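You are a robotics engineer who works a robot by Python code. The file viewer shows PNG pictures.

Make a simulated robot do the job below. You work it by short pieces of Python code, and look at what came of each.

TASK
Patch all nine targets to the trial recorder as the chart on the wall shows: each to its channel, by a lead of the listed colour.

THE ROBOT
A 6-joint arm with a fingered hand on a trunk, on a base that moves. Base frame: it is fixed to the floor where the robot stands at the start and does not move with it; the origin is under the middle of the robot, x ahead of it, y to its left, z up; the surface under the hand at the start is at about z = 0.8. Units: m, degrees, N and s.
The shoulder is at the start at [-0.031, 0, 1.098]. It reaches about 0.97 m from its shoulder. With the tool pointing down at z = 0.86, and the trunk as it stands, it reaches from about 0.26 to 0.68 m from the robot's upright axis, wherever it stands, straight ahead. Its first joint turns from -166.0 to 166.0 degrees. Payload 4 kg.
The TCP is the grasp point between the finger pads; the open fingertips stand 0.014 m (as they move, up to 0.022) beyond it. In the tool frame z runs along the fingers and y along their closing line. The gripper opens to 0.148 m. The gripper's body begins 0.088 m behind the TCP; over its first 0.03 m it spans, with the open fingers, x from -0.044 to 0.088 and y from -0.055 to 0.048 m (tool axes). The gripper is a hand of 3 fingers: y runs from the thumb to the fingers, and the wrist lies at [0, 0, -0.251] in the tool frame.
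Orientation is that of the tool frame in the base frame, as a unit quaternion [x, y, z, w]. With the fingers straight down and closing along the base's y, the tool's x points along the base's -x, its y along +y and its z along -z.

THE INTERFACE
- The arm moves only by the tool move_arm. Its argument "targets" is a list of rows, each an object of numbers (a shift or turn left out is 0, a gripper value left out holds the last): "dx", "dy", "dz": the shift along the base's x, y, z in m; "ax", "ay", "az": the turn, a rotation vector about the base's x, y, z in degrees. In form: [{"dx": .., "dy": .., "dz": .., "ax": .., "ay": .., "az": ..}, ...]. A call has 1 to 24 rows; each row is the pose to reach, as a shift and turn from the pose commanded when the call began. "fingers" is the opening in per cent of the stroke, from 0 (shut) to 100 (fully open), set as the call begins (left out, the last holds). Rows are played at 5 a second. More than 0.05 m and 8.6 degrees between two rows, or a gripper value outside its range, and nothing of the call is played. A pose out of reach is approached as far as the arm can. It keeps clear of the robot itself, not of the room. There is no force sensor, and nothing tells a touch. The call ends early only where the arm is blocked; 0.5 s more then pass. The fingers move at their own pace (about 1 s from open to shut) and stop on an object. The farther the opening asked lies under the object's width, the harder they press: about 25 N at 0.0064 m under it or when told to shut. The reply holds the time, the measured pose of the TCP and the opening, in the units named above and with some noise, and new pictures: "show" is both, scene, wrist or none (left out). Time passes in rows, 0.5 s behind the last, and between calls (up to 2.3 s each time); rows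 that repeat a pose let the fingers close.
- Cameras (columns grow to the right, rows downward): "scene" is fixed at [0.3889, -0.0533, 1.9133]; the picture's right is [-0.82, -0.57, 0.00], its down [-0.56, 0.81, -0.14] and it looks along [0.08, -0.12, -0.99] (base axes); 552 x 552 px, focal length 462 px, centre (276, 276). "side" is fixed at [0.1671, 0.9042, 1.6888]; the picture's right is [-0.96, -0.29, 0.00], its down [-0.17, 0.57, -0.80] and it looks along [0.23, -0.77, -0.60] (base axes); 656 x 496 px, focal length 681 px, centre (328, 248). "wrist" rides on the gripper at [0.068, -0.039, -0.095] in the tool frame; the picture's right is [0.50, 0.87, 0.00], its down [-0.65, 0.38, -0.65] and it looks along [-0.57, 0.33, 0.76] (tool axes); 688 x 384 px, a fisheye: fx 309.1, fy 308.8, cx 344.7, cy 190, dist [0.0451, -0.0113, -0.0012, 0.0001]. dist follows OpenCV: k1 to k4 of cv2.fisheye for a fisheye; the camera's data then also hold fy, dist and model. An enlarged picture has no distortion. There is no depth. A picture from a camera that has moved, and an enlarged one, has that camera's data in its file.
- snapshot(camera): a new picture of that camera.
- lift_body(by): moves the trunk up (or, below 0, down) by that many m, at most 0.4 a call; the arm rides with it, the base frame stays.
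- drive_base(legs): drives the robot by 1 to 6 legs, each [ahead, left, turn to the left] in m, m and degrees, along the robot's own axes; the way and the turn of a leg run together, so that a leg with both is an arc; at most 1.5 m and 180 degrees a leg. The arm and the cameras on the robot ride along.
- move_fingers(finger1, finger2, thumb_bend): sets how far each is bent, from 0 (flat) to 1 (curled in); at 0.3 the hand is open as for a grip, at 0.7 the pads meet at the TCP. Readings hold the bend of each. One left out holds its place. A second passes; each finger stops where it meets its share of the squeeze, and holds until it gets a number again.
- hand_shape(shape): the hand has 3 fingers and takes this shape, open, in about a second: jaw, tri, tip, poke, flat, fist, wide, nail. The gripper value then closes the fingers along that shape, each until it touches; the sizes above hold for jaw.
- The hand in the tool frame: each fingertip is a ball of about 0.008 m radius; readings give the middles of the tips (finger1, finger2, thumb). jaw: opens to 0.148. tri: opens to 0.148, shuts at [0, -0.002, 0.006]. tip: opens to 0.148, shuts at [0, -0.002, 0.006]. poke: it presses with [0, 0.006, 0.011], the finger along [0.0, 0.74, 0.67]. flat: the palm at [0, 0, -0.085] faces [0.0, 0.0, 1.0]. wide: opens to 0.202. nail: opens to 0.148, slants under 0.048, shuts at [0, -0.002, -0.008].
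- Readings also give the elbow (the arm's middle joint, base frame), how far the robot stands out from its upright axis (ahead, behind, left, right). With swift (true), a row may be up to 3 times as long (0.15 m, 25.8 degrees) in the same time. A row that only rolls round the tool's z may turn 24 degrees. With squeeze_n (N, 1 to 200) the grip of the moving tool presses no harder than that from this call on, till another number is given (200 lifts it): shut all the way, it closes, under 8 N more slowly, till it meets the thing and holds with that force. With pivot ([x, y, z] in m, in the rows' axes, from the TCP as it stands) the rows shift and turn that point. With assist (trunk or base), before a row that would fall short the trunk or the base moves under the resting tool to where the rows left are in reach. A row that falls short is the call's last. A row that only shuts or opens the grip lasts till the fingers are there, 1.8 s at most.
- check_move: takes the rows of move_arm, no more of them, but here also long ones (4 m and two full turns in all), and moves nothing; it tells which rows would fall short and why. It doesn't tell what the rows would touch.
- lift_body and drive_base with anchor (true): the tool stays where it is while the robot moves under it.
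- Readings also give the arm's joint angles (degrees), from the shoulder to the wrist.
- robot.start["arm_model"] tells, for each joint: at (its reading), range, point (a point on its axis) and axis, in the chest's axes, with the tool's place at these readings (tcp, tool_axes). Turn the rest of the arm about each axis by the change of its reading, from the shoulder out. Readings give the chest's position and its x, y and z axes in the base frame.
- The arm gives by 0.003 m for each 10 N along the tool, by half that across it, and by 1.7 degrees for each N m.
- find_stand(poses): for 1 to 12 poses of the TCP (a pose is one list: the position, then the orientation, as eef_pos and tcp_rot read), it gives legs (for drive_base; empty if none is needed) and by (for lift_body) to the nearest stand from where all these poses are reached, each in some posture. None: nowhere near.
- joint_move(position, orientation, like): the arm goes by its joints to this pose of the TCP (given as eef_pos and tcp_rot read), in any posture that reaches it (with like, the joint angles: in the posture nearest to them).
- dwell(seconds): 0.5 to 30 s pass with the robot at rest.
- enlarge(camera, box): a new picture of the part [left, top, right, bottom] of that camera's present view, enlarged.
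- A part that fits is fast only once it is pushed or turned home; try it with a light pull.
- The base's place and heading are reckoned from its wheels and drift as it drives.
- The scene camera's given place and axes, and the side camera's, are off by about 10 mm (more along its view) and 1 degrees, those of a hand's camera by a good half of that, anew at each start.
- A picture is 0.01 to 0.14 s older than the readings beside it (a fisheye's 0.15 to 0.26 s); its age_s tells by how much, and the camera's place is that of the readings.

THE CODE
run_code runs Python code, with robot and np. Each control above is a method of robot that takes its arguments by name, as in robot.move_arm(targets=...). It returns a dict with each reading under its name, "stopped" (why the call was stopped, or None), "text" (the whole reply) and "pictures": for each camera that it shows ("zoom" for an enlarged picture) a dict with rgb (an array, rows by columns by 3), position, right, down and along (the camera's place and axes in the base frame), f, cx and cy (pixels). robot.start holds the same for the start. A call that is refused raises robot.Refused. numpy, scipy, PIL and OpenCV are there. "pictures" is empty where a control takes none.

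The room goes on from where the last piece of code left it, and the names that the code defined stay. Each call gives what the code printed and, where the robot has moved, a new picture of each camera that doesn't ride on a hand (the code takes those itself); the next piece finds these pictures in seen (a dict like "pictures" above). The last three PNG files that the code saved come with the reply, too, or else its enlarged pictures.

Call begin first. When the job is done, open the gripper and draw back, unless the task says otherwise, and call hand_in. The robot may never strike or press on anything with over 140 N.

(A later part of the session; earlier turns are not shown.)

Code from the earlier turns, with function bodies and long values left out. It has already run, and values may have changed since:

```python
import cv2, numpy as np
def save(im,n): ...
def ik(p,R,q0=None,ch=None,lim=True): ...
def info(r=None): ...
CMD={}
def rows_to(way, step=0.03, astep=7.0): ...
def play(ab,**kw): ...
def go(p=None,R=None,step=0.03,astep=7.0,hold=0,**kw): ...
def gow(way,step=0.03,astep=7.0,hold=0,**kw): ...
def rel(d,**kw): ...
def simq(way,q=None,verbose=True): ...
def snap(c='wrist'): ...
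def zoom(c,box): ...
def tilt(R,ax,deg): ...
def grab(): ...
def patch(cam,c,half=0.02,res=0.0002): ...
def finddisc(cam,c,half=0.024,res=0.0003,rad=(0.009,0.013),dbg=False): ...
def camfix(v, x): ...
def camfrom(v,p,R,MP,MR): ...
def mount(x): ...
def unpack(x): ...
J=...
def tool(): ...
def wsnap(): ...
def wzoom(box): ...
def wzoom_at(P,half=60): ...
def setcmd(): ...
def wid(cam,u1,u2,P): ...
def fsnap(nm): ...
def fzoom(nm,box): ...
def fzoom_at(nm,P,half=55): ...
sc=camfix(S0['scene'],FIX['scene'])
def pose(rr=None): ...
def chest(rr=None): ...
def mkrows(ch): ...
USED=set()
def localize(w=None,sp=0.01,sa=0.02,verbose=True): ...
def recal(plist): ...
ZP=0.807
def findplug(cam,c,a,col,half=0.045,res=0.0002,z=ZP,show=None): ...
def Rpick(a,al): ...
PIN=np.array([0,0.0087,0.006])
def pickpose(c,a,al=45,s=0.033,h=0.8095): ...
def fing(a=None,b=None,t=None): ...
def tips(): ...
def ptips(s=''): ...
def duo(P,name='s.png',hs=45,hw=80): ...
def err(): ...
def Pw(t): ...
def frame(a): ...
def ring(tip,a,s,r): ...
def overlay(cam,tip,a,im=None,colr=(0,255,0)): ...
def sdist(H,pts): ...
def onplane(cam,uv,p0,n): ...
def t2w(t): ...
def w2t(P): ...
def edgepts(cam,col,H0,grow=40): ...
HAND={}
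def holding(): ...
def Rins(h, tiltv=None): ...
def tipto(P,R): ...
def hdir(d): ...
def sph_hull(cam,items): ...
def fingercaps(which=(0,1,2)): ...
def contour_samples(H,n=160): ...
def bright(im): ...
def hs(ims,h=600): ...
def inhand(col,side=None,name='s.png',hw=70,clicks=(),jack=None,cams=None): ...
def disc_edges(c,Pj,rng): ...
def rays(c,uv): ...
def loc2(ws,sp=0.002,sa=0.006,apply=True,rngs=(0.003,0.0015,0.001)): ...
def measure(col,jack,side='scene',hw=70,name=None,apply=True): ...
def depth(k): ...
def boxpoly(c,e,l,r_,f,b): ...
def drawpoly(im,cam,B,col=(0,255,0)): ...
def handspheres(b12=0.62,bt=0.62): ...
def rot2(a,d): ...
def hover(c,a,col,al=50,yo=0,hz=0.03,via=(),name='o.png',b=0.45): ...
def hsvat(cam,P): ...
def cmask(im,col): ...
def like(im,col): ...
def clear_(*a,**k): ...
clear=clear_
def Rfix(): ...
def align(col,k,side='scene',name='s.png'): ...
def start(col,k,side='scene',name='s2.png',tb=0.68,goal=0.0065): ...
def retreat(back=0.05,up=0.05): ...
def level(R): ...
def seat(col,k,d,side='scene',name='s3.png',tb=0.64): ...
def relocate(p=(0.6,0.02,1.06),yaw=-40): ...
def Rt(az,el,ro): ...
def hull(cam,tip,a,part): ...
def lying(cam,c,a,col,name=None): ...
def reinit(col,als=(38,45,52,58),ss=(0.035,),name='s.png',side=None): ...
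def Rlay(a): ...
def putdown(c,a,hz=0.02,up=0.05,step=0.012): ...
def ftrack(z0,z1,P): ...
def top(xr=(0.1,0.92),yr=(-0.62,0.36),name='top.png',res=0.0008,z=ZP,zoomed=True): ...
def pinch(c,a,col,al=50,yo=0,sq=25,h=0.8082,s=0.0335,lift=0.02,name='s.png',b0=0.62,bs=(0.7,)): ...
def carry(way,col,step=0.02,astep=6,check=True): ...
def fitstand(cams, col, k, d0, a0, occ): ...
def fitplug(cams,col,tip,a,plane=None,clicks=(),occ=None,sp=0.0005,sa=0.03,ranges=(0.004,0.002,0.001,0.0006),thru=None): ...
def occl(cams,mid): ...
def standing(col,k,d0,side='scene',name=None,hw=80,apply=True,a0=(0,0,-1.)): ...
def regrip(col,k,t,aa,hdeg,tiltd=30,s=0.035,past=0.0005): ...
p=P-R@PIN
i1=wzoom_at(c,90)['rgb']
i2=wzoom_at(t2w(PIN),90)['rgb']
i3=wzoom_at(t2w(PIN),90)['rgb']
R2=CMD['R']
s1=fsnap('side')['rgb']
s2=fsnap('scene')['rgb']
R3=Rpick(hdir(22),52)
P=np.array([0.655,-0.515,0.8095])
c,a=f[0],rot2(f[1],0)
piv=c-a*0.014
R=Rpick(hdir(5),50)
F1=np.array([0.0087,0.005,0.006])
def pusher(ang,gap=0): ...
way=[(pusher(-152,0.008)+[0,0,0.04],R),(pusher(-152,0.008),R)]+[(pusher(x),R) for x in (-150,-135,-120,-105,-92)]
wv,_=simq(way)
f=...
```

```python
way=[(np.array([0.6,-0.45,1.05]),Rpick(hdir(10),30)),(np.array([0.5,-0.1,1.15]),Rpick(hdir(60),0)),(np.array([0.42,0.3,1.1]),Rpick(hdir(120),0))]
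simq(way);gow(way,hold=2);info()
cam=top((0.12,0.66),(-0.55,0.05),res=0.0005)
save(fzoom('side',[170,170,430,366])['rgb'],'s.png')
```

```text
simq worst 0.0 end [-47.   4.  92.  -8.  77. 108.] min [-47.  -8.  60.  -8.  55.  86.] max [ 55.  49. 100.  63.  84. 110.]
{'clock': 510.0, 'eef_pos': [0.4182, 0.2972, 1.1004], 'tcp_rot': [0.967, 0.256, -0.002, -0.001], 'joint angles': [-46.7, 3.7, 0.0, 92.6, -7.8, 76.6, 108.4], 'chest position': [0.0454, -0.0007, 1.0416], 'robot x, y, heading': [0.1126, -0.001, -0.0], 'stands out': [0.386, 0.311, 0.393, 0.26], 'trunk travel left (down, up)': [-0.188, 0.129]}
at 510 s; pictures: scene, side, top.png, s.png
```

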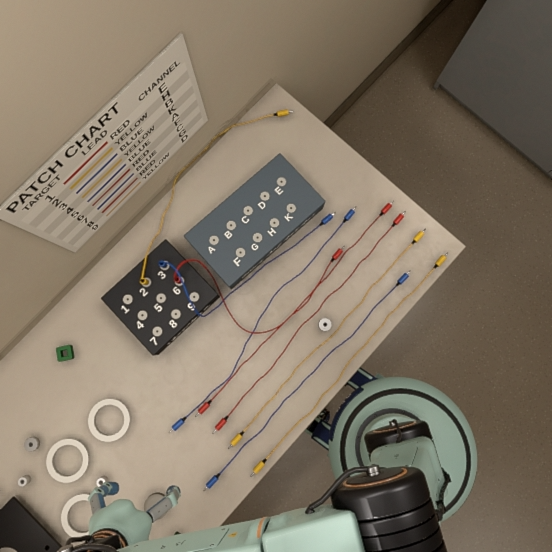

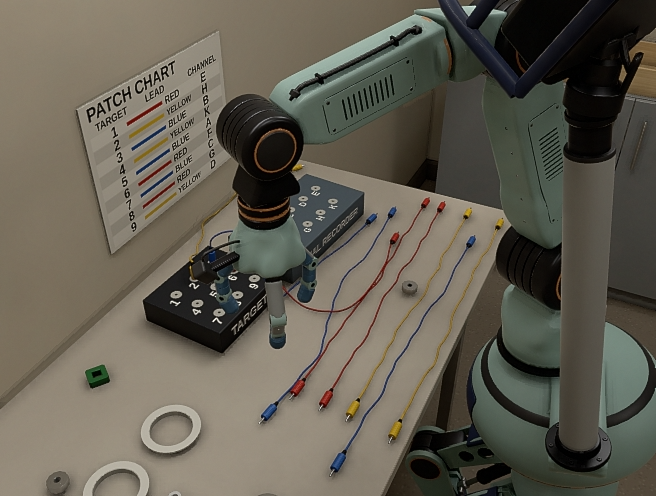

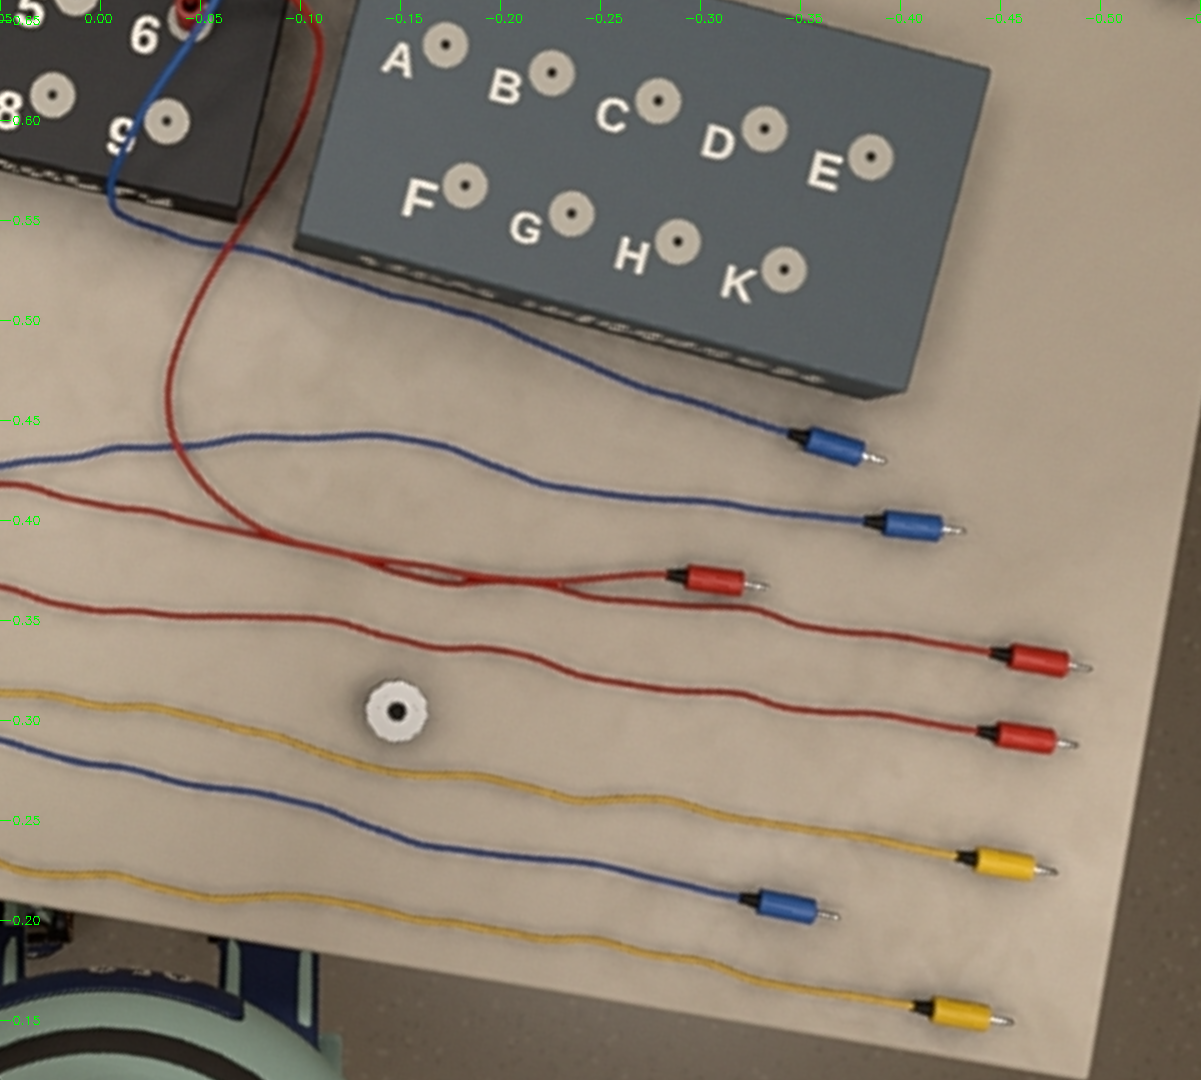

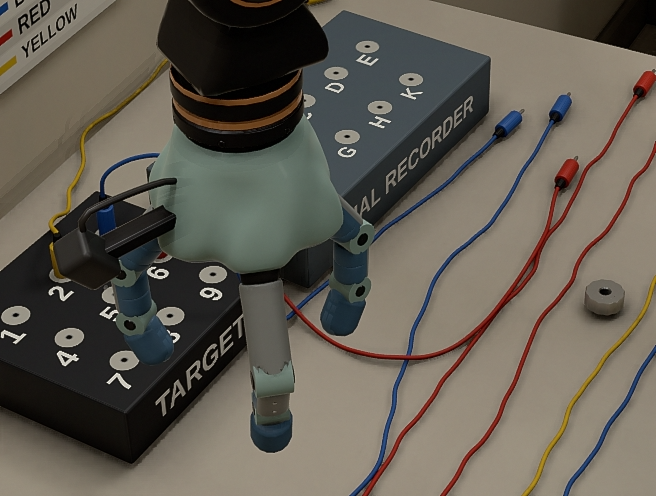

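```python
def shove(c,a,col,shift,al=50,yo=0,hh=0.8125,back=0.04,b=0.62,s=0.030,bopen=0.42):
    # slide a lying plug sideways by the vector 'shift' with the half-open fingers
    c=np.array([c[0],c[1],ZP]);a=rot2(a,0);R=Rpick(rot2(a,yo),al);P=c-a*(s-0.028);P[2]=hh;p=P-R@PIN
    shift=np.array([shift[0],shift[1],0.]);u=shift/np.linalg.norm(shift)
    print('clear',clear(p,R,b,0.45),clear(p+shift,R,b,0.45,n=1))
    fing(b,b);gow([(p+[0,0,max(0.02,CMD['p'][2]-p[2])],R),(p+[0,0,0.015],R)],step=0.015);go(p+[0,0,0.001],R,step=0.006,hold=0)
    go(p+shift+u*0.0045,R,step=0.004,hold=1);go(p+shift,R,hold=0);rel((0,0,back),step=0.012,hold=0);fing(bopen,bopen);go(hold=2)
    f=lying(wzoom_at(c+shift,85),c+shift,a,col,'o.png');return f[0],f[1]
c,a=findplug(cam,(0.37,-0.307),hdir(-95),'r')
via=[(np.array([0.45,-0.05,1.12]),Rpick(hdir(170),0)),(np.array([0.40,-0.28,1.02]),Rpick(hdir(-110),20))]
c,a=hover(c,a,'r',al=54,hz=0.04,via=via,b=0.42)
c,a=shove(c,a,'r',hdir(-3)*0.015,al=54)
save(wsnap()['rgb'],'w.png')
```

```text
plug [ 0.3698 -0.3066  0.807 ] dir -98.0 area 376
simq worst 0.0 end [ 17.  28. 135. -93.  50.  -8.] min [-43. -13.  96. -93.  45. -93.] max [ 33.  28. 136.   2.  77.  98.]
clear hover [(39.3, 'f2mid', 'box1'), (42.4, 'f2b', 'box1'), (43.4, 'f2a', 'box1')] down [(52.0, 'f2mid', 'box1'), (58.7, 'f2c', 'box1'), (60.7, 'f2b', 'box1')]
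plug [ 0.3696 -0.307   0.807 ] dir -97.0 area 422
  fit [ 0.37   -0.3054  0.8062] dir -97.5 pitch 0.9 [141]
clear [(52.6, 'f2mid', 'box1'), (59.3, 'f2c', 'box1'), (61.1, 'f2b', 'box1')] [(37.9, 'f2mid', 'box1')]
plug [ 0.3832 -0.309   0.807 ] dir -91.6 area 419
  fit [ 0.3836 -0.3075  0.8061] dir -92.8 pitch 1.6 [135]
at 527 s; pictures: scene, side, o.png, w.png
```

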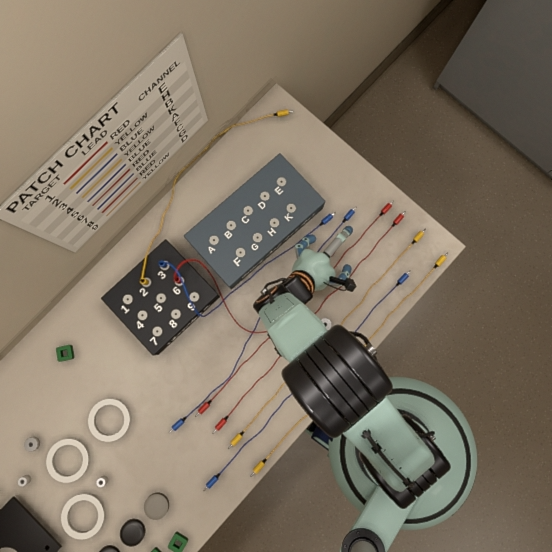

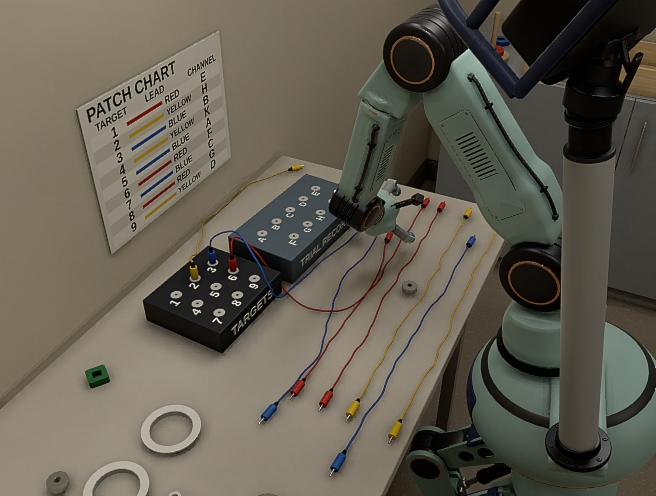

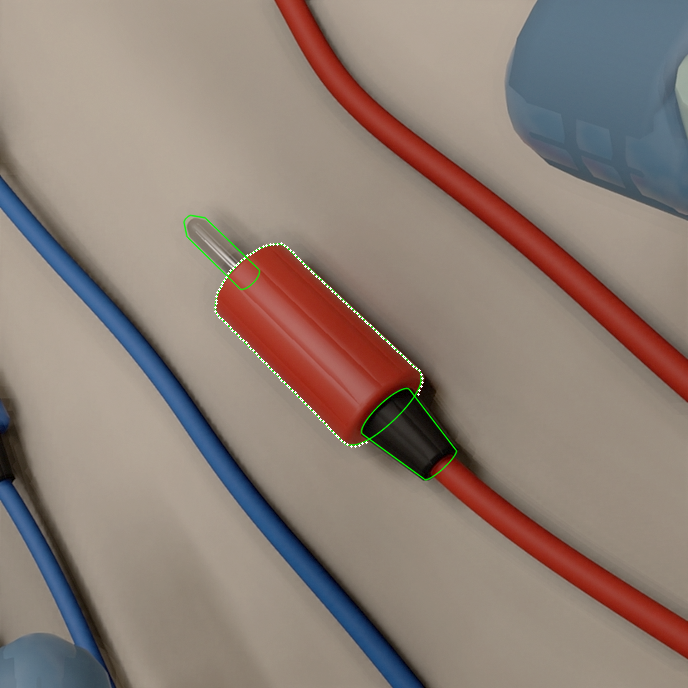

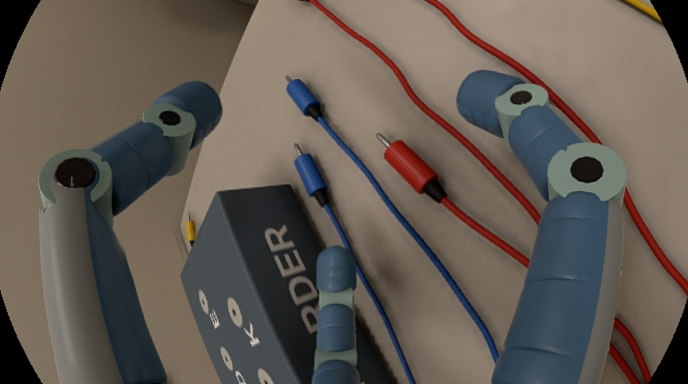

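```python
def pinch(c,a,col,al=50,yo=0,sq=25,h=0.8082,s=0.0335,lift=0.02,name='s.png',b0=0.62):
    c=np.array([c[0],c[1],ZP]);a=rot2(a,0);R=Rpick(rot2(a,yo),al);P=c-a*(s-0.028);P[2]=h;p=P-R@PIN
    print('clear',clear(p,R,b0,0.45))
    fing(b0,b0)
    gow([(p+[0,0,max(0.02,CMD['p'][2]-p[2])],R),(p+[0,0,0.02],R)],step=0.015,squeeze_n=sq);go(p+[0,0,0.003],R,step=0.006,hold=1)
    fing(0.642,0.642);go(p,R,hold=2);ptips('down')
    fing(0.7,0.7);ptips('shut')
    rel((0,0,0.006),step=0.003,hold=1);fing(0.7,0.7);ptips('tight')
    rel((0,0,lift-0.006),step=0.005,hold=1);fing(t=0.61);ptips('up')
    if not holding(): print('NOT HOLDING');save(wsnap()['rgb'],name);return False
    reinit(col,als=(al-4,al+1),ss=(s,),name=name);return True
ok=pinch(c,a,'r',al=55,b0=0.63)
```

```text
clear [(45.1, 'f2mid', 'box1'), (52.4, 'f2c', 'box1'), (52.6, 'f2b', 'box1')]
down [0.64, 0.64, 0.45] [[18.0, 8.9, 5.7], [-15.5, 8.9, 6.1], [-0.7, -54.2, 6.8]]
shut [0.66, 0.66, 0.45] [[12.5, 4.2, 8.8], [-12.4, 3.1, 9.3], [-0.7, -54.2, 6.8]]
tight [0.65, 0.67, 0.45] [[12.0, 7.2, 9.3], [-9.6, 7.2, 8.5], [-0.7, -54.2, 6.8]]
up [0.72, 0.71, 0.61] [[-2.5, 11.8, 2.8], [-6.9, -0.9, 4.8], [0.0, -24.6, 6.0]]
NOT HOLDING
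at 537 s; pictures: scene, side, s.png
```

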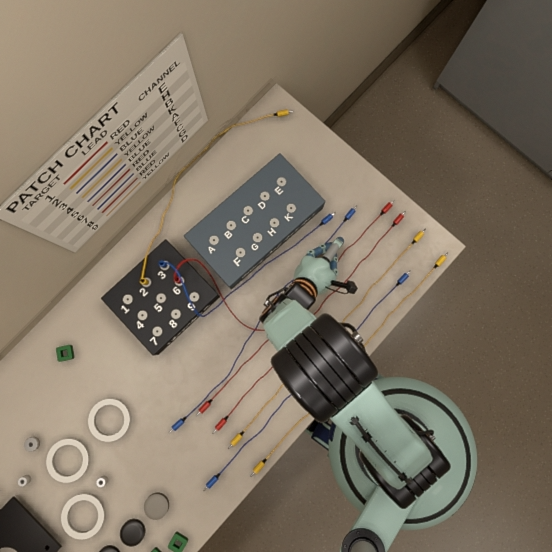

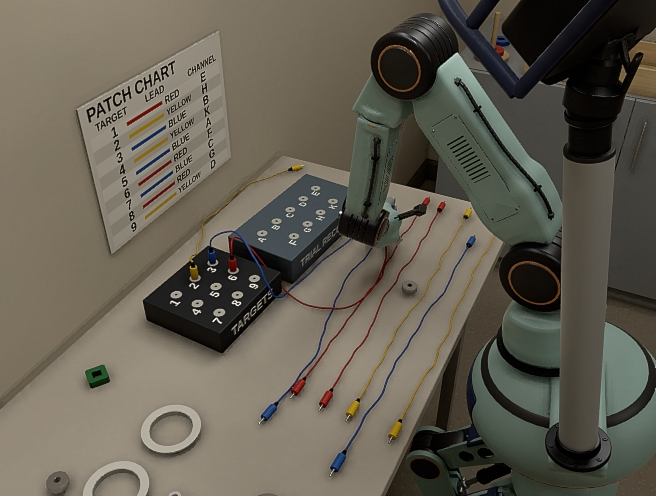

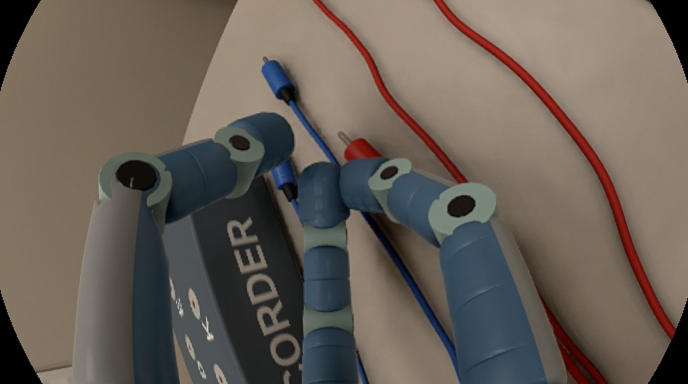

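```python
def hgap(): T=tips();return (T[0][0]-T[1][0])/2
def pinch(c,a,col,al=50,yo=0,sq=22,h=0.8082,s=0.0335,lift=0.02,name='s.png',b0=0.62):
    c=np.array([c[0],c[1],ZP]);a=rot2(a,0);R=Rpick(rot2(a,yo),al);P=c-a*(s-0.028);P[2]=h;p=P-R@PIN
    print('clear',clear(p,R,b0,0.45))
    fing(b0,b0)
    gow([(p+[0,0,max(0.02,CMD['p'][2]-p[2])],R),(p+[0,0,0.02],R)],step=0.015,squeeze_n=sq);go(p+[0,0,0.003],R,step=0.006,hold=1)
    fing(0.642,0.642);go(p,R,hold=2);ptips('down');print(err())
    fing(0.7,0.7);ptips('shut')
    if hgap()>0.0134: fing(0.7,0.7);ptips('again')
    rel((0,0,lift),step=0.004,hold=1);fing(t=0.61);ptips('up')
    if not holding(): print('NOT HOLDING');save(wsnap()['rgb'],name);return False
    reinit(col,als=(al-4,al+1),ss=(s,),name=name);return True
def relook(c,a,col,up=0.02,b=0.42):
    rel((0,0,up),step=0.012,hold=0);fing(b,b,0.45);go(hold=2);f=lying(wzoom_at(c,95),c,a,col,'o.png');return f[0],f[1]
c,a=relook(c,a,'r')
```

```text
plug [ 0.3755 -0.3123  0.807 ] dir -86.1 area 403
  fit [ 0.3756 -0.3103  0.8059] dir -86.7 pitch 1.4 [141]
at 542 s; pictures: scene, side, o.png
```

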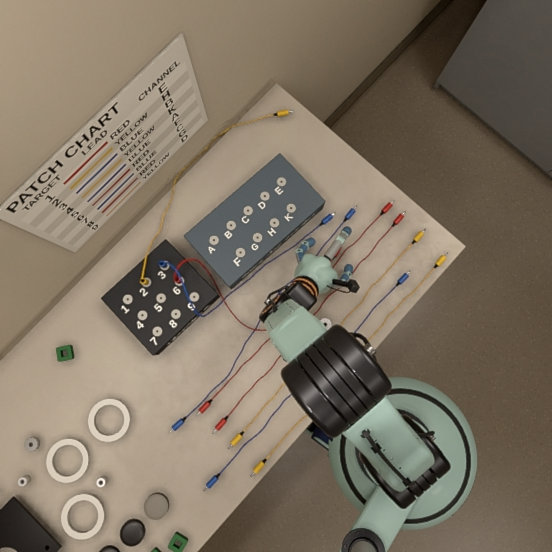

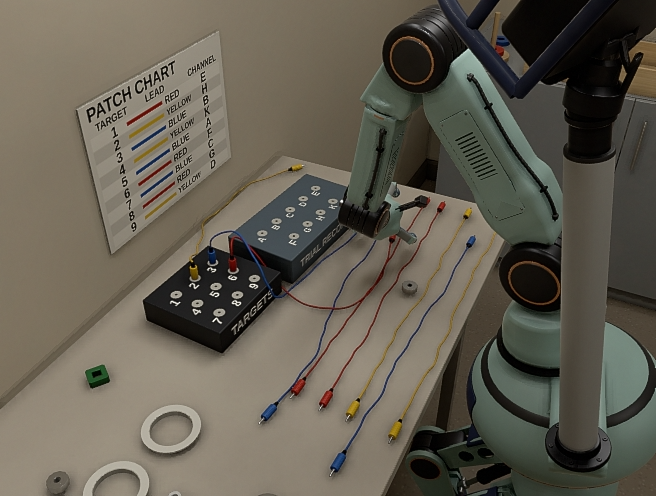

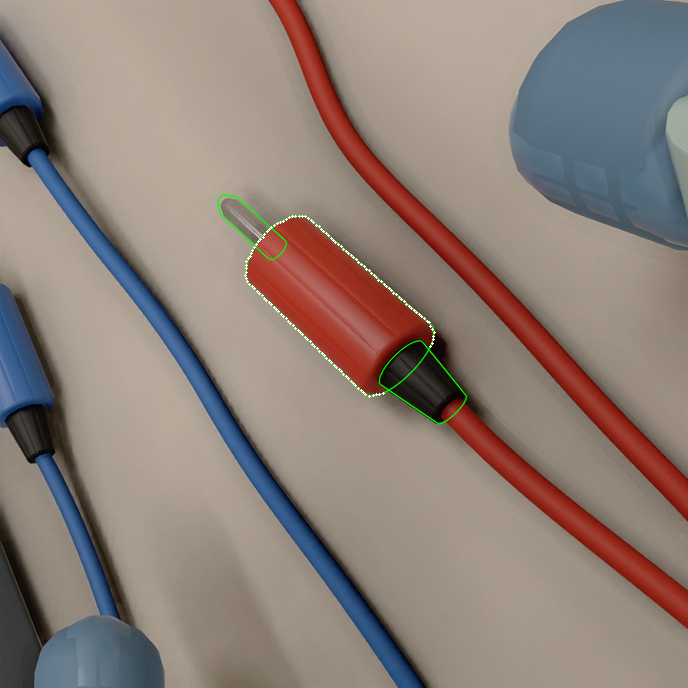

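```python
c,a=shove(c,a,'r',hdir(0)*0.009,al=52)
ok=pinch(c,a,'r',al=52,b0=0.63,h=0.8074)
```

```text
clear [(56.6, 'f2mid', 'box1'), (62.4, 'f2b', 'box1'), (65.1, 'f2c', 'box1')] [(47.9, 'f2mid', 'box1')]
plug [ 0.3813 -0.3112  0.807 ] dir -89.2 area 419
  fit [ 0.3814 -0.3099  0.8064] dir -89.3 pitch -0.2 [141]
clear [(49.8, 'f2mid', 'box1'), (56.6, 'f2b', 'box1'), (57.6, 'f2c', 'box1')]
down [0.65, 0.64, 0.45] [[17.2, 6.8, 4.4], [-16.1, 8.8, 5.9], [0.2, -54.2, 5.8]]
(array([-2. , -0.2,  1.7]), array([-0.1 , -0.11, -0.09]))
shut [0.67, 0.65, 0.45] [[10.1, 4.6, 8.9], [-12.9, 5.1, 8.7], [0.2, -54.2, 5.8]]
up [0.68, 0.72, 0.6] [[10.1, 7.0, 7.4], [-2.8, 0.4, 4.5], [0.0, -25.6, 6.8]]
NOT HOLDING
at 561 s; pictures: scene, side, o.png, s.png
```

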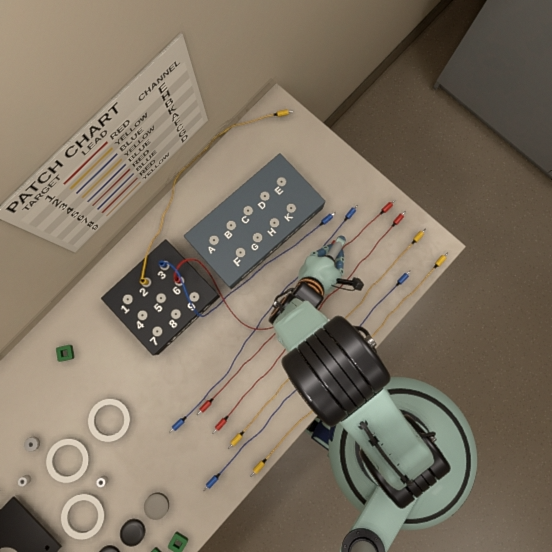

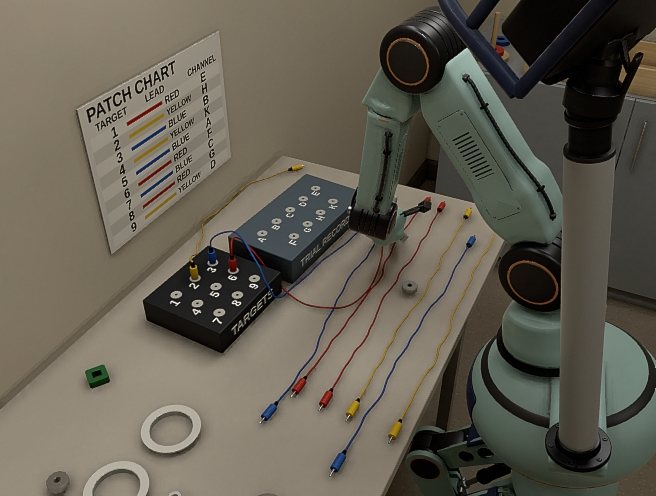

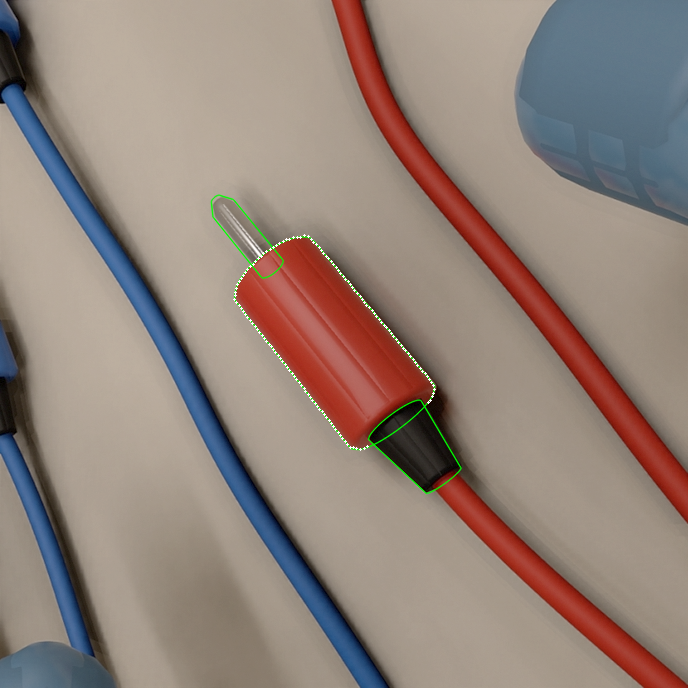

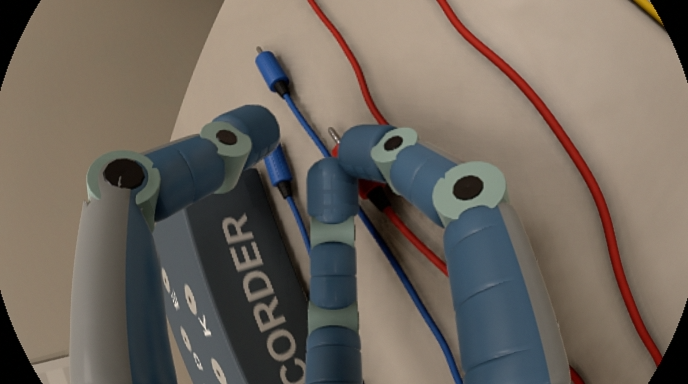

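```python
rel((0,0,0.05),step=0.015);fing(0.45,0.45,0.45)
c,a=findplug(sc,(0.465,0.228),hdir(72),'b')
via=[(np.array([0.40,-0.28,1.02]),Rpick(hdir(-110),20)),(np.array([0.45,-0.05,1.10]),Rpick(hdir(170),0)),(np.array([0.47,0.2,1.02]),Rpick(hdir(90),20))]
c,a=hover(c,a,'b',al=53,hz=0.05,via=via,b=0.42)
ok=pinch(c,a,'b',al=53,h=0.808)
```

```text
plug [0.4645 0.2254 0.807 ] dir 69.1 area 219
simq worst 0.0 end [ -6.  27. 139. 114.  50.   4.] min [-18. -11. 107. -74.  39. -93.] max [ 33.  27. 140. 114.  74.  97.]
clear hover [(84.4, 'f1mid', 'box0'), (86.7, 'f1b', 'box0'), (89.7, 'f1dist', 'box0')] down [(79.1, 'cam', 'box0'), (95.8, 'f1mid', 'box0'), (102.4, 'f1c', 'box0')]
plug [0.466 0.229 0.807] dir 76.4 area 380
  fit [0.465  0.2282 0.8046] dir 75.4 pitch 1.6 [123]
clear [(72.6, 'cam', 'box0'), (89.4, 'f1mid', 'box0'), (94.1, 'f1c', 'box0')]
down [0.64, 0.64, 0.45] [[16.0, 8.8, 5.4], [-17.2, 8.6, 6.3], [0.5, -54.1, 6.3]]
(array([-1.3, -2.3,  3. ]), array([ 0.2 ,  0.11, -0.12]))
shut [0.65, 0.65, 0.45] [[13.2, 6.6, 8.0], [-14.2, 8.7, 6.6], [0.5, -54.1, 6.3]]
again [0.67, 0.65, 0.45] [[11.1, 3.9, 8.0], [-14.5, 4.8, 8.6], [0.5, -54.1, 6.3]]
up [0.67, 0.65, 0.6] [[11.0, 6.0, 8.1], [-14.3, 6.3, 8.2], [-0.2, -24.8, 6.9]]
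inhand tip [ -0.1 -13.9  39.8] alpha 53.0 skew 2.4 s 37.3 beyond 3.0 halfgap 12.7 n [83]
at 583 s; pictures: scene, side, o.png, s.png
```

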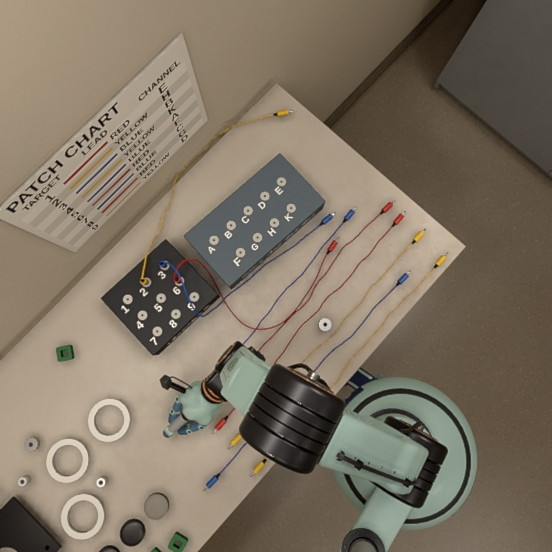

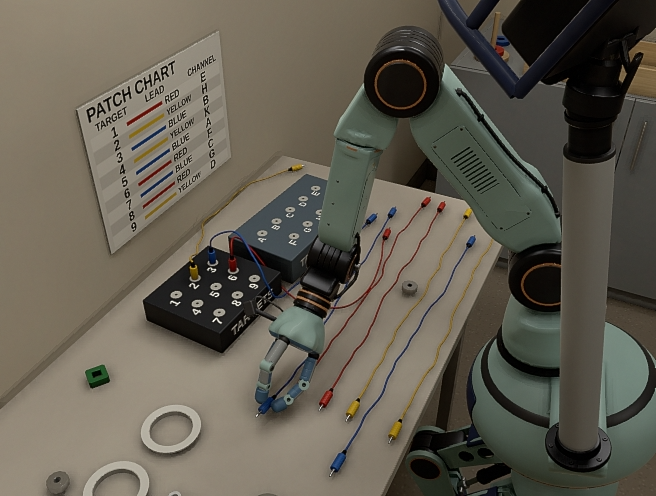

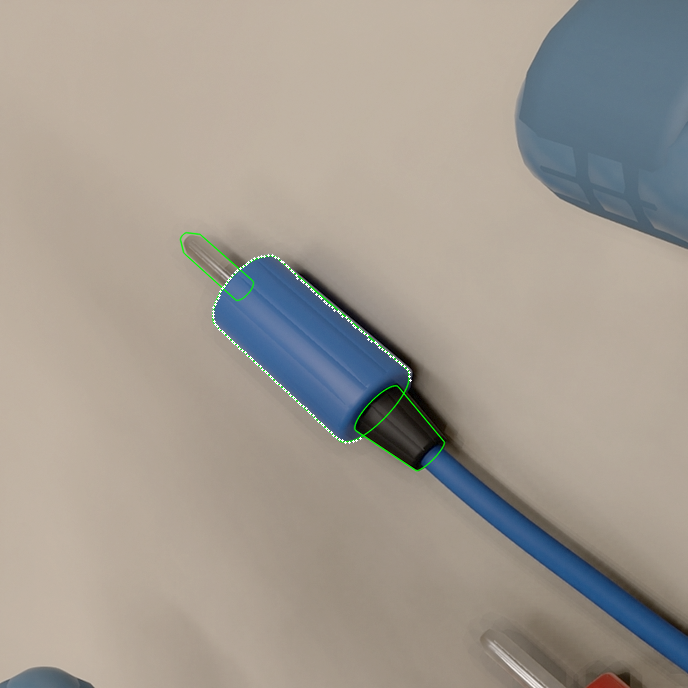

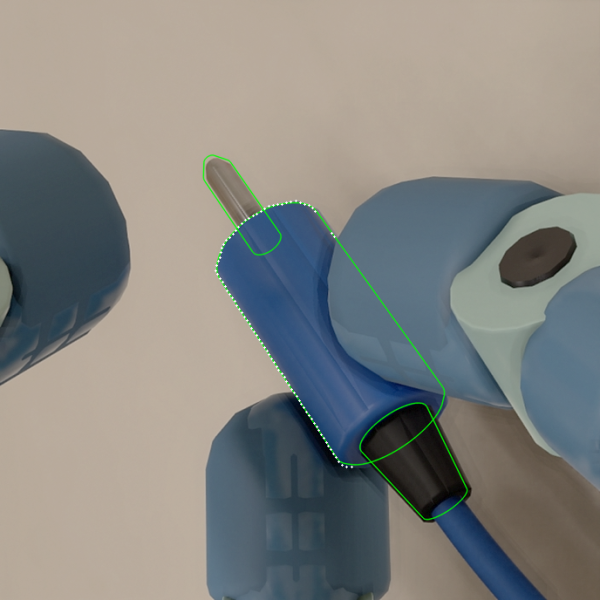

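```python
def gripstate():
    T=tips();pc=(T[0]+T[1])/2;A=HAND['a'];d=pc-HAND['tip'];n=np.array([0,A[2],-A[1]]);n/=np.linalg.norm(n);return -d@A,-d@n
def start(col,k,side='scene',name='s2.png',tb=0.675,goal=0.0065):
    R=CMD['R'];p0=tipto(J[k],R);ims=[];s0,b0=gripstate()
    go(p0+[0,0,0.001],R,hold=0);go(p0-[0,0,0.004],R,step=0.0015,hold=2);ims.append(measure(col,k,side,apply=False)[:,:600]);d=depth(k)
    if d<0.0020:
        print('MISSED');go(p0+[0,0,0.003],R,hold=2);save(hs(ims),name);return None
    fing(t=tb)
    for stp in [0.002,0.002,0.002,0.0015]:
        rel((0,0,-stp),step=0.001,hold=2);ims.append(measure(col,k,side,apply=False)[:,:600]);d1=depth(k);gain=d1-d;d=d1
        s1,b1=gripstate();lean=np.linalg.norm((HAND['true'][1]@HAND['a'])[:2])
        if d>goal or b1>max(0.0045,b0+0.001) or lean>0.06 or s0-s1>0.004 or (gain<0.0004 and s0-s1>0.0022): break
    save(hs(ims[-3:],420),name);return d
def tojack(col,k,hd,via=(),hz=0.06):
    R=Rins(hdir(hd));way=list(via)+[(tipto(J[k]+[0,0,hz],R),R),(tipto(J[k]+[0,0,0.022],R),R)]
    carry(way,col);fing(t=0.64);im=measure(col,k,name='s.png');save(HAND['w']['rgb'],'w.png');return R
R=Rins(hdir(125))
tojack('b','5',125,via=[(np.array([0.48,0.20,0.90]),Rpick(hdir(85),35)),(tipto((0.57,0.10,0.92),R),R)],hz=0.05)
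align('b','5');d=start('b','5');print(d)
```

```text
simq worst 0.0 end [-17.  22. 102. -56.  48. 108.] min [-32.   9. 101. -56.  38.  25.] max [ -6.  22. 133.  89.  59. 116.]
min clear (33.8, 'f1tip', 'neck2')
carried [0.67, 0.65, 0.61] [[11.0, 6.0, 8.1], [-13.9, 5.2, 8.9], [-0.2, -24.8, 6.9]]
loc2 2357835 inl 328/336 [-0.55  0.   -0.2 ] [-0.01 -0.15 -0.15]
inhand tip [  0.3 -14.6  39.3] alpha 52.1 skew 2.6 s 36.7 beyond 3.0 halfgap 12.4 n [68, 33]
  tip-jack [-0.68  0.92 21.74] lean [-0.2  0.8]
loc2 2356789H35 inl 312/324 [-0.34 -0.1  -0.2 ] [ 0.38 -0.03  0.1 ]
inhand tip [  0.7 -14.7  38.9] alpha 51.7 skew 3.2 s 36.4 beyond 2.9 halfgap 12.4 n [74, 29]
  tip-jack [-0.14  0.69  8.02] lean [0.3 1.1]
loc2 2456789H56 inl 310/332 [0.43 0.1  0.33] [-0.26 -0.02  0.  ]
inhand tip [  0.7 -14.5  38.9] alpha 52.2 skew 3.0 s 36.4 beyond 2.8 halfgap 12.4 n [79, 49]
  tip-jack [ 0.55 -0.21  2.97] lean [ 0.1 -0.8]
clear [(9.5, 'thtip', 'box0'), (12.3, 'tha', 'box0'), (16.6, 'thdist', 'box0'), (19.2, 'thb', 'box0')]
loc2 24567956 inl 282/307 [-0.39 -0.74  0.72] [-0.11 -0.03 -0.04]
inhand tip [  1.9 -14.7  38.2] alpha 50.7 skew 5.2 s 36.2 beyond 3.6 halfgap 11.9 n [83, 40]
  tip-jack [ 0.26  0.38 -2.94] lean [1.  1.6]
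loc2 24567956 inl 263/275 [-0.24 -0.95  1.5 ] [-0.13 -0.07 -0.  ]
inhand tip [  2.1 -14.7  37.7] alpha 49.6 skew 5.7 s 35.8 beyond 4.0 halfgap 11.9 n [56, 37]
  tip-jack [ 0.37  0.52 -3.8 ] lean [0.7 2.8]
loc2 24567956 inl 269/291 [ 0.09 -0.48  1.9 ] [-0.18 -0.12 -0.05]
inhand tip [  1.4 -14.1  37.4] alpha 49.7 skew 4.4 s 35.4 beyond 3.2 halfgap 12.2 n [57, 43]
  tip-jack [ 0.38  0.31 -4.72] lean [-0.2  1.9]
loc2 24579G5 inl 242/255 [-0.04 -0.1   1.85] [-0.15 -0.05 -0.05]
inhand tip [  1.3 -13.8  37.7] alpha 50.3 skew 4.2 s 35.5 beyond 3.0 halfgap 12.0 n [57, 39]
  tip-jack [ 0.41  0.36 -6.8 ] lean [-0.   1.3]
0.006798029109651882
at 598 s; pictures: scene, side, w.png, s.png, s2.png
```

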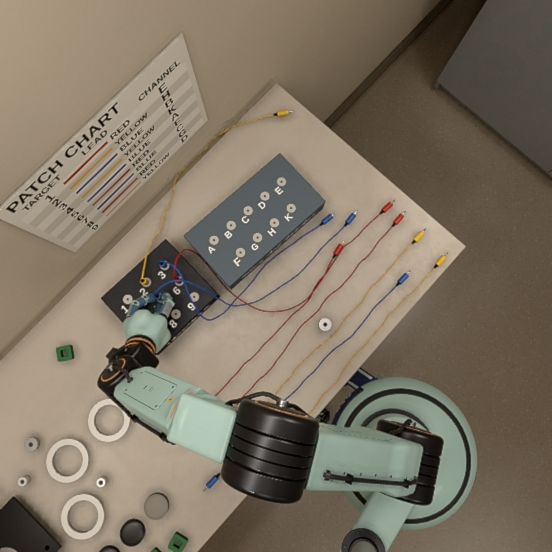

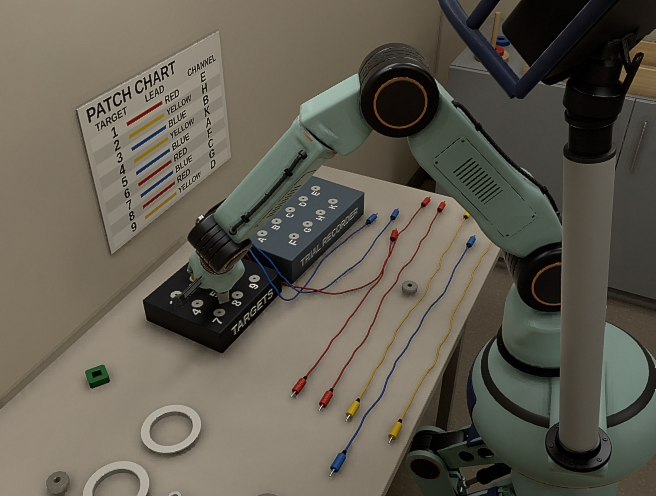

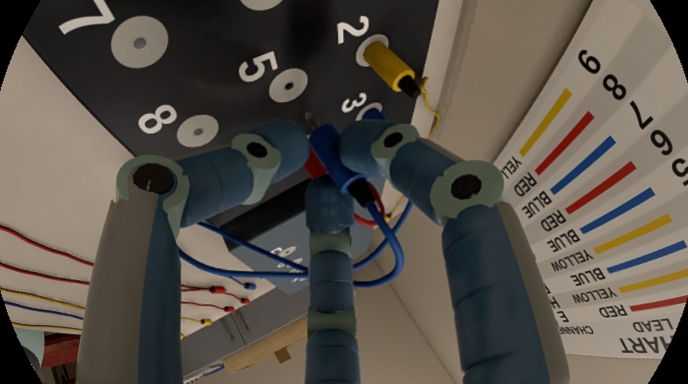

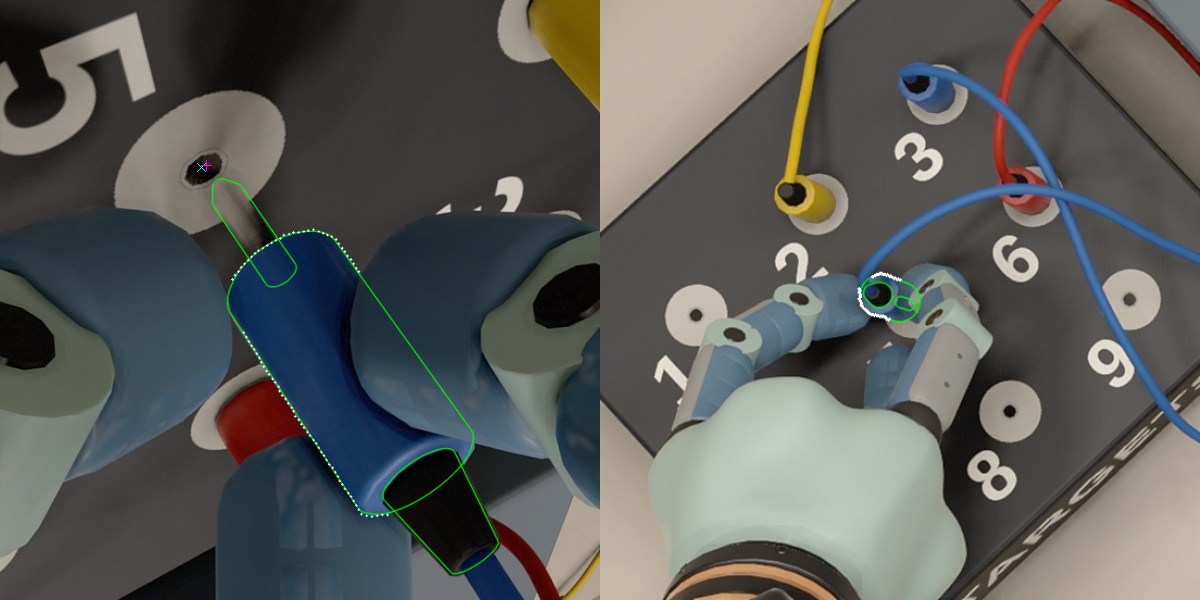

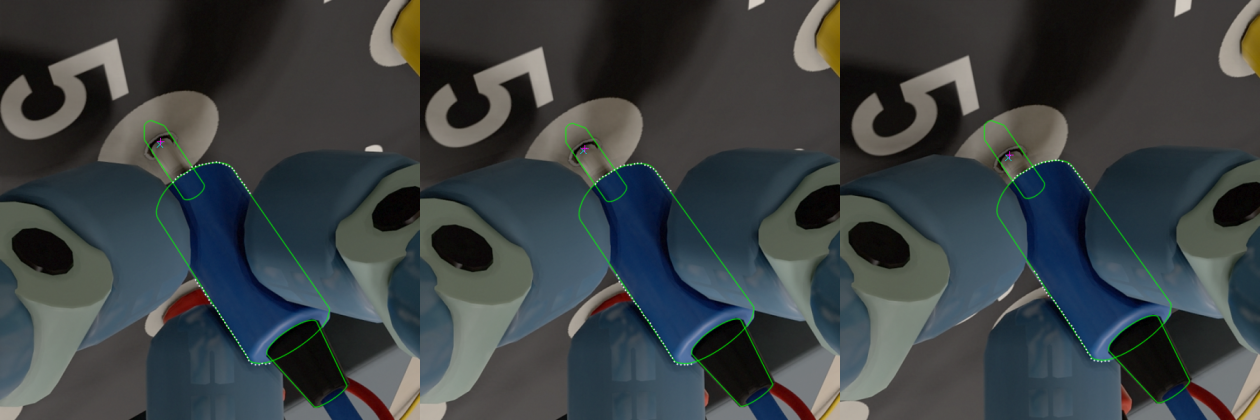

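```python
d=seat('b','5',d)
if '5' in USED:
    retreat(0.08,0.07);go((0.45,0.28,1.08),Rpick(hdir(120),-10),hold=2)
    cam=top((0.25,0.80),(-0.52,0.12),res=0.00055);save(fzoom('side',[170,170,430,366])['rgb'],'s.png')
```

```text
loc2 24578925 inl 271/285 [ 0.38 -0.5  -0.01] [-0.04  0.09 -0.05]
standing 5 depth 7.26 tip off [0.31 0.09] lean [-1.1  0.8] [79, 96]
neck [0.69, 0.69, 0.64] [[9.1, 5.3, 6.3], [-8.0, 4.4, 6.4], [0.1, -19.4, 6.3]]
loc2 2456792569 inl 336/348 [-0.4  -0.12  4.69] [-0.01 -0.12  0.02]
standing 5 depth 10.63 tip off [ 0.51 -0.43] lean [ 1.9 -2.5] [64, 12]
loc2 245679G2569 inl 334/351 [ 0.37 -0.2   5.26] [ 0.11 -0.16  0.05]
standing 5 depth 13.94 tip off [ 0.5  -0.71] lean [ 1.9 -3. ] [48, 7]
pushed [0.69, 0.68, 0.64] [[8.7, 5.1, 5.9], [-9.5, 3.6, 5.2], [0.1, -19.4, 6.3]]
loc2 245679G256 inl 386/404 [-0.38 -0.02  0.44] [0.09 0.04 0.1 ]
standing 5 depth 13.75 tip off [ 0.38 -0.22] lean [ 0.8 -1.6] [99, 92]
at 617 s; pictures: scene, side, s3.png, top.png, s.png
```

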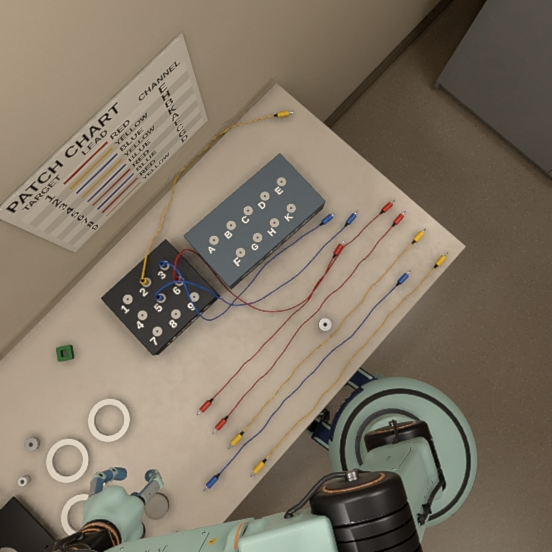

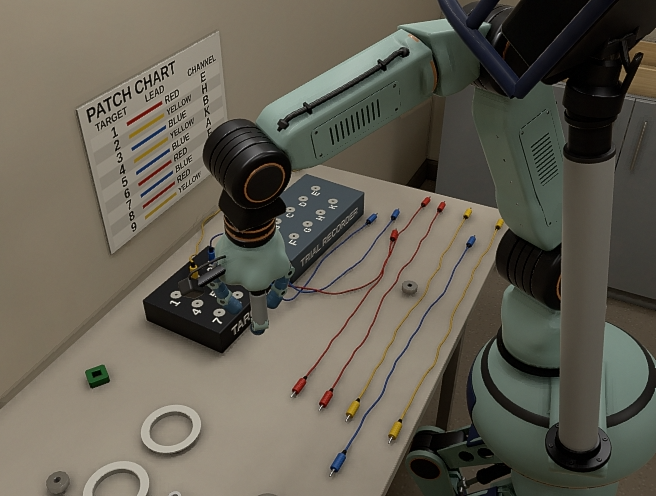

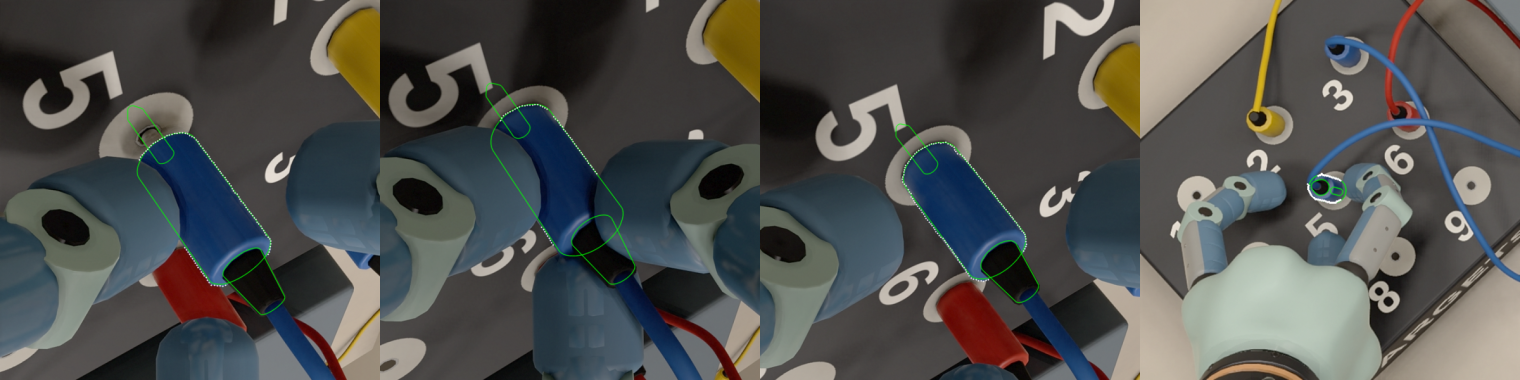

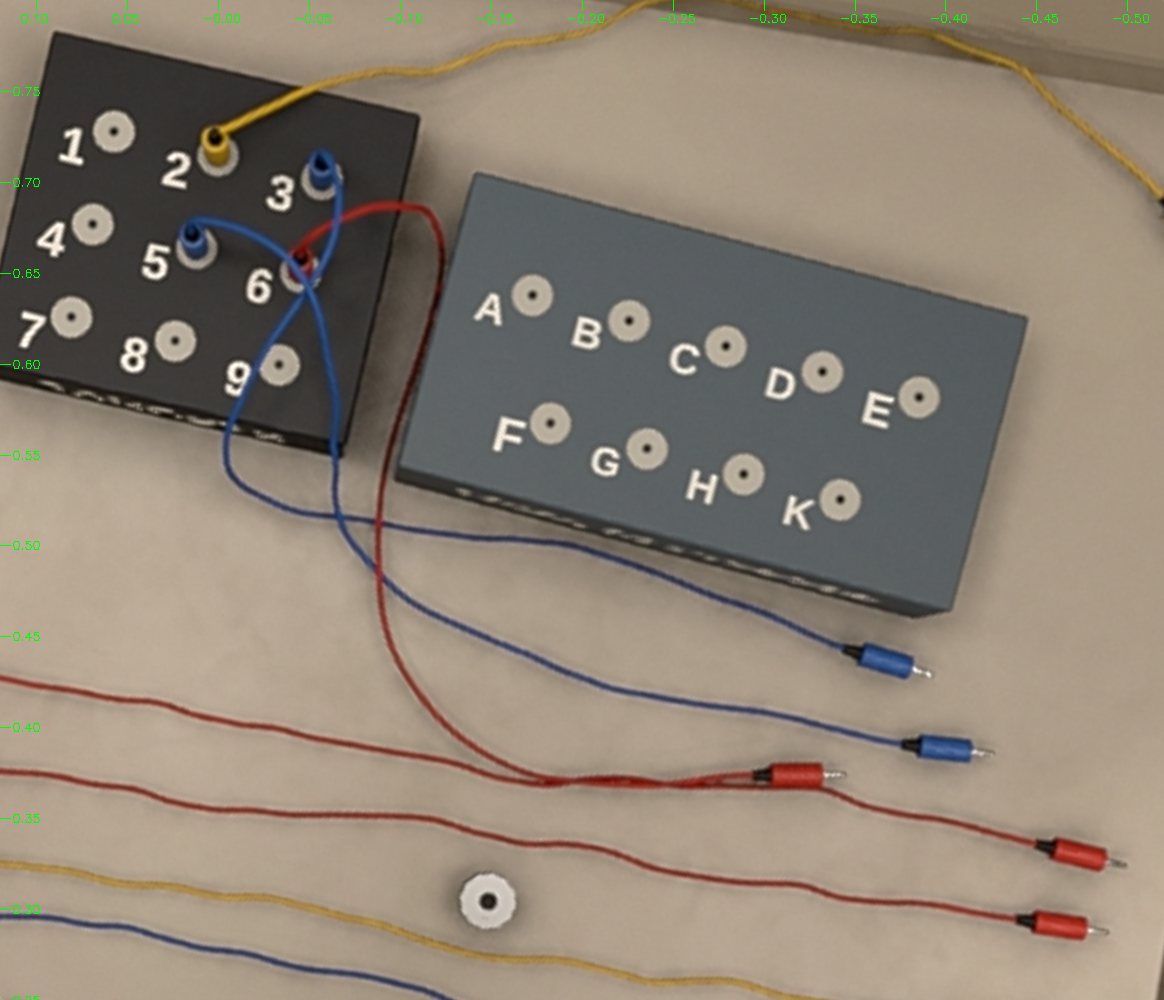

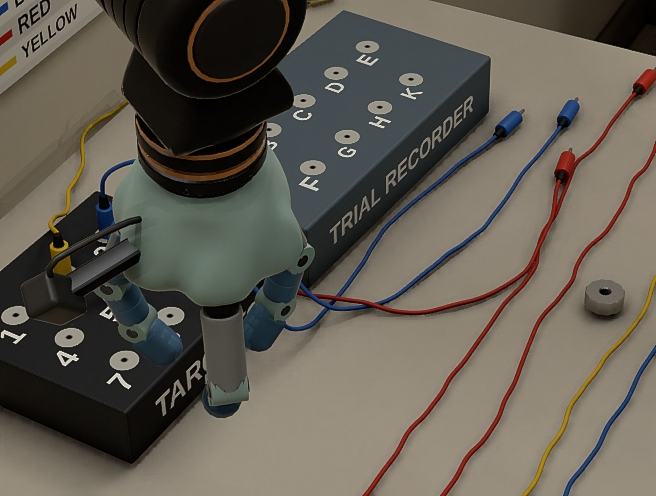

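```python
c,a=findplug(cam,(0.374,-0.318),hdir(-90),'r')
via=[(np.array([0.45,-0.05,1.12]),Rpick(hdir(170),0)),(np.array([0.40,-0.28,1.02]),Rpick(hdir(-110),20))]
c,a=hover(c,a,'r',al=52,hz=0.04,via=via,b=0.42)
ok=pinch(c,a,'r',al=52,h=0.808,s=0.033)
```

```text
plug [ 0.3732 -0.3171  0.807 ] dir -89.9 area 433
simq worst 0.0 end [  20.   27.  139. -107.   47.   -4.] min [ -43.  -12.   96. -107.   39.  -93.] max [ 33.  27. 140.   2.  77. 102.]
clear hover [(42.8, 'f2a', 'box1'), (43.0, 'f2tip', 'box1'), (43.8, 'f2mid', 'box1')] down [(54.7, 'f2mid', 'box1'), (61.4, 'f2b', 'box1'), (62.7, 'f2c', 'box1')]
plug [ 0.3716 -0.3175  0.807 ] dir -90.8 area 537
  fit [ 0.3729 -0.3159  0.8075] dir -89.7 pitch 0.1 [139]
clear [(54.7, 'f2mid', 'box1'), (61.3, 'f2b', 'box1'), (62.7, 'f2c', 'box1')]
down [0.64, 0.64, 0.45] [[16.8, 10.4, 5.0], [-15.9, 9.6, 6.8], [-0.6, -53.4, 6.1]]
(array([-0.8, -0.6,  0.6]), array([ 0.05, -0.05, -0.2 ]))
shut [0.66, 0.65, 0.45] [[13.3, 6.4, 6.6], [-12.4, 6.8, 8.2], [-0.6, -53.4, 6.1]]
up [0.66, 0.65, 0.61] [[13.3, 6.4, 6.6], [-12.4, 6.8, 8.2], [-0.5, -26.1, 6.3]]
inhand tip [ -0.2 -12.6  35.3] alpha 51.9 skew -1.6 s 33.8 beyond 2.1 halfgap 12.8 n [91]
at 634 s; pictures: scene, side, o.png, s.png
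```

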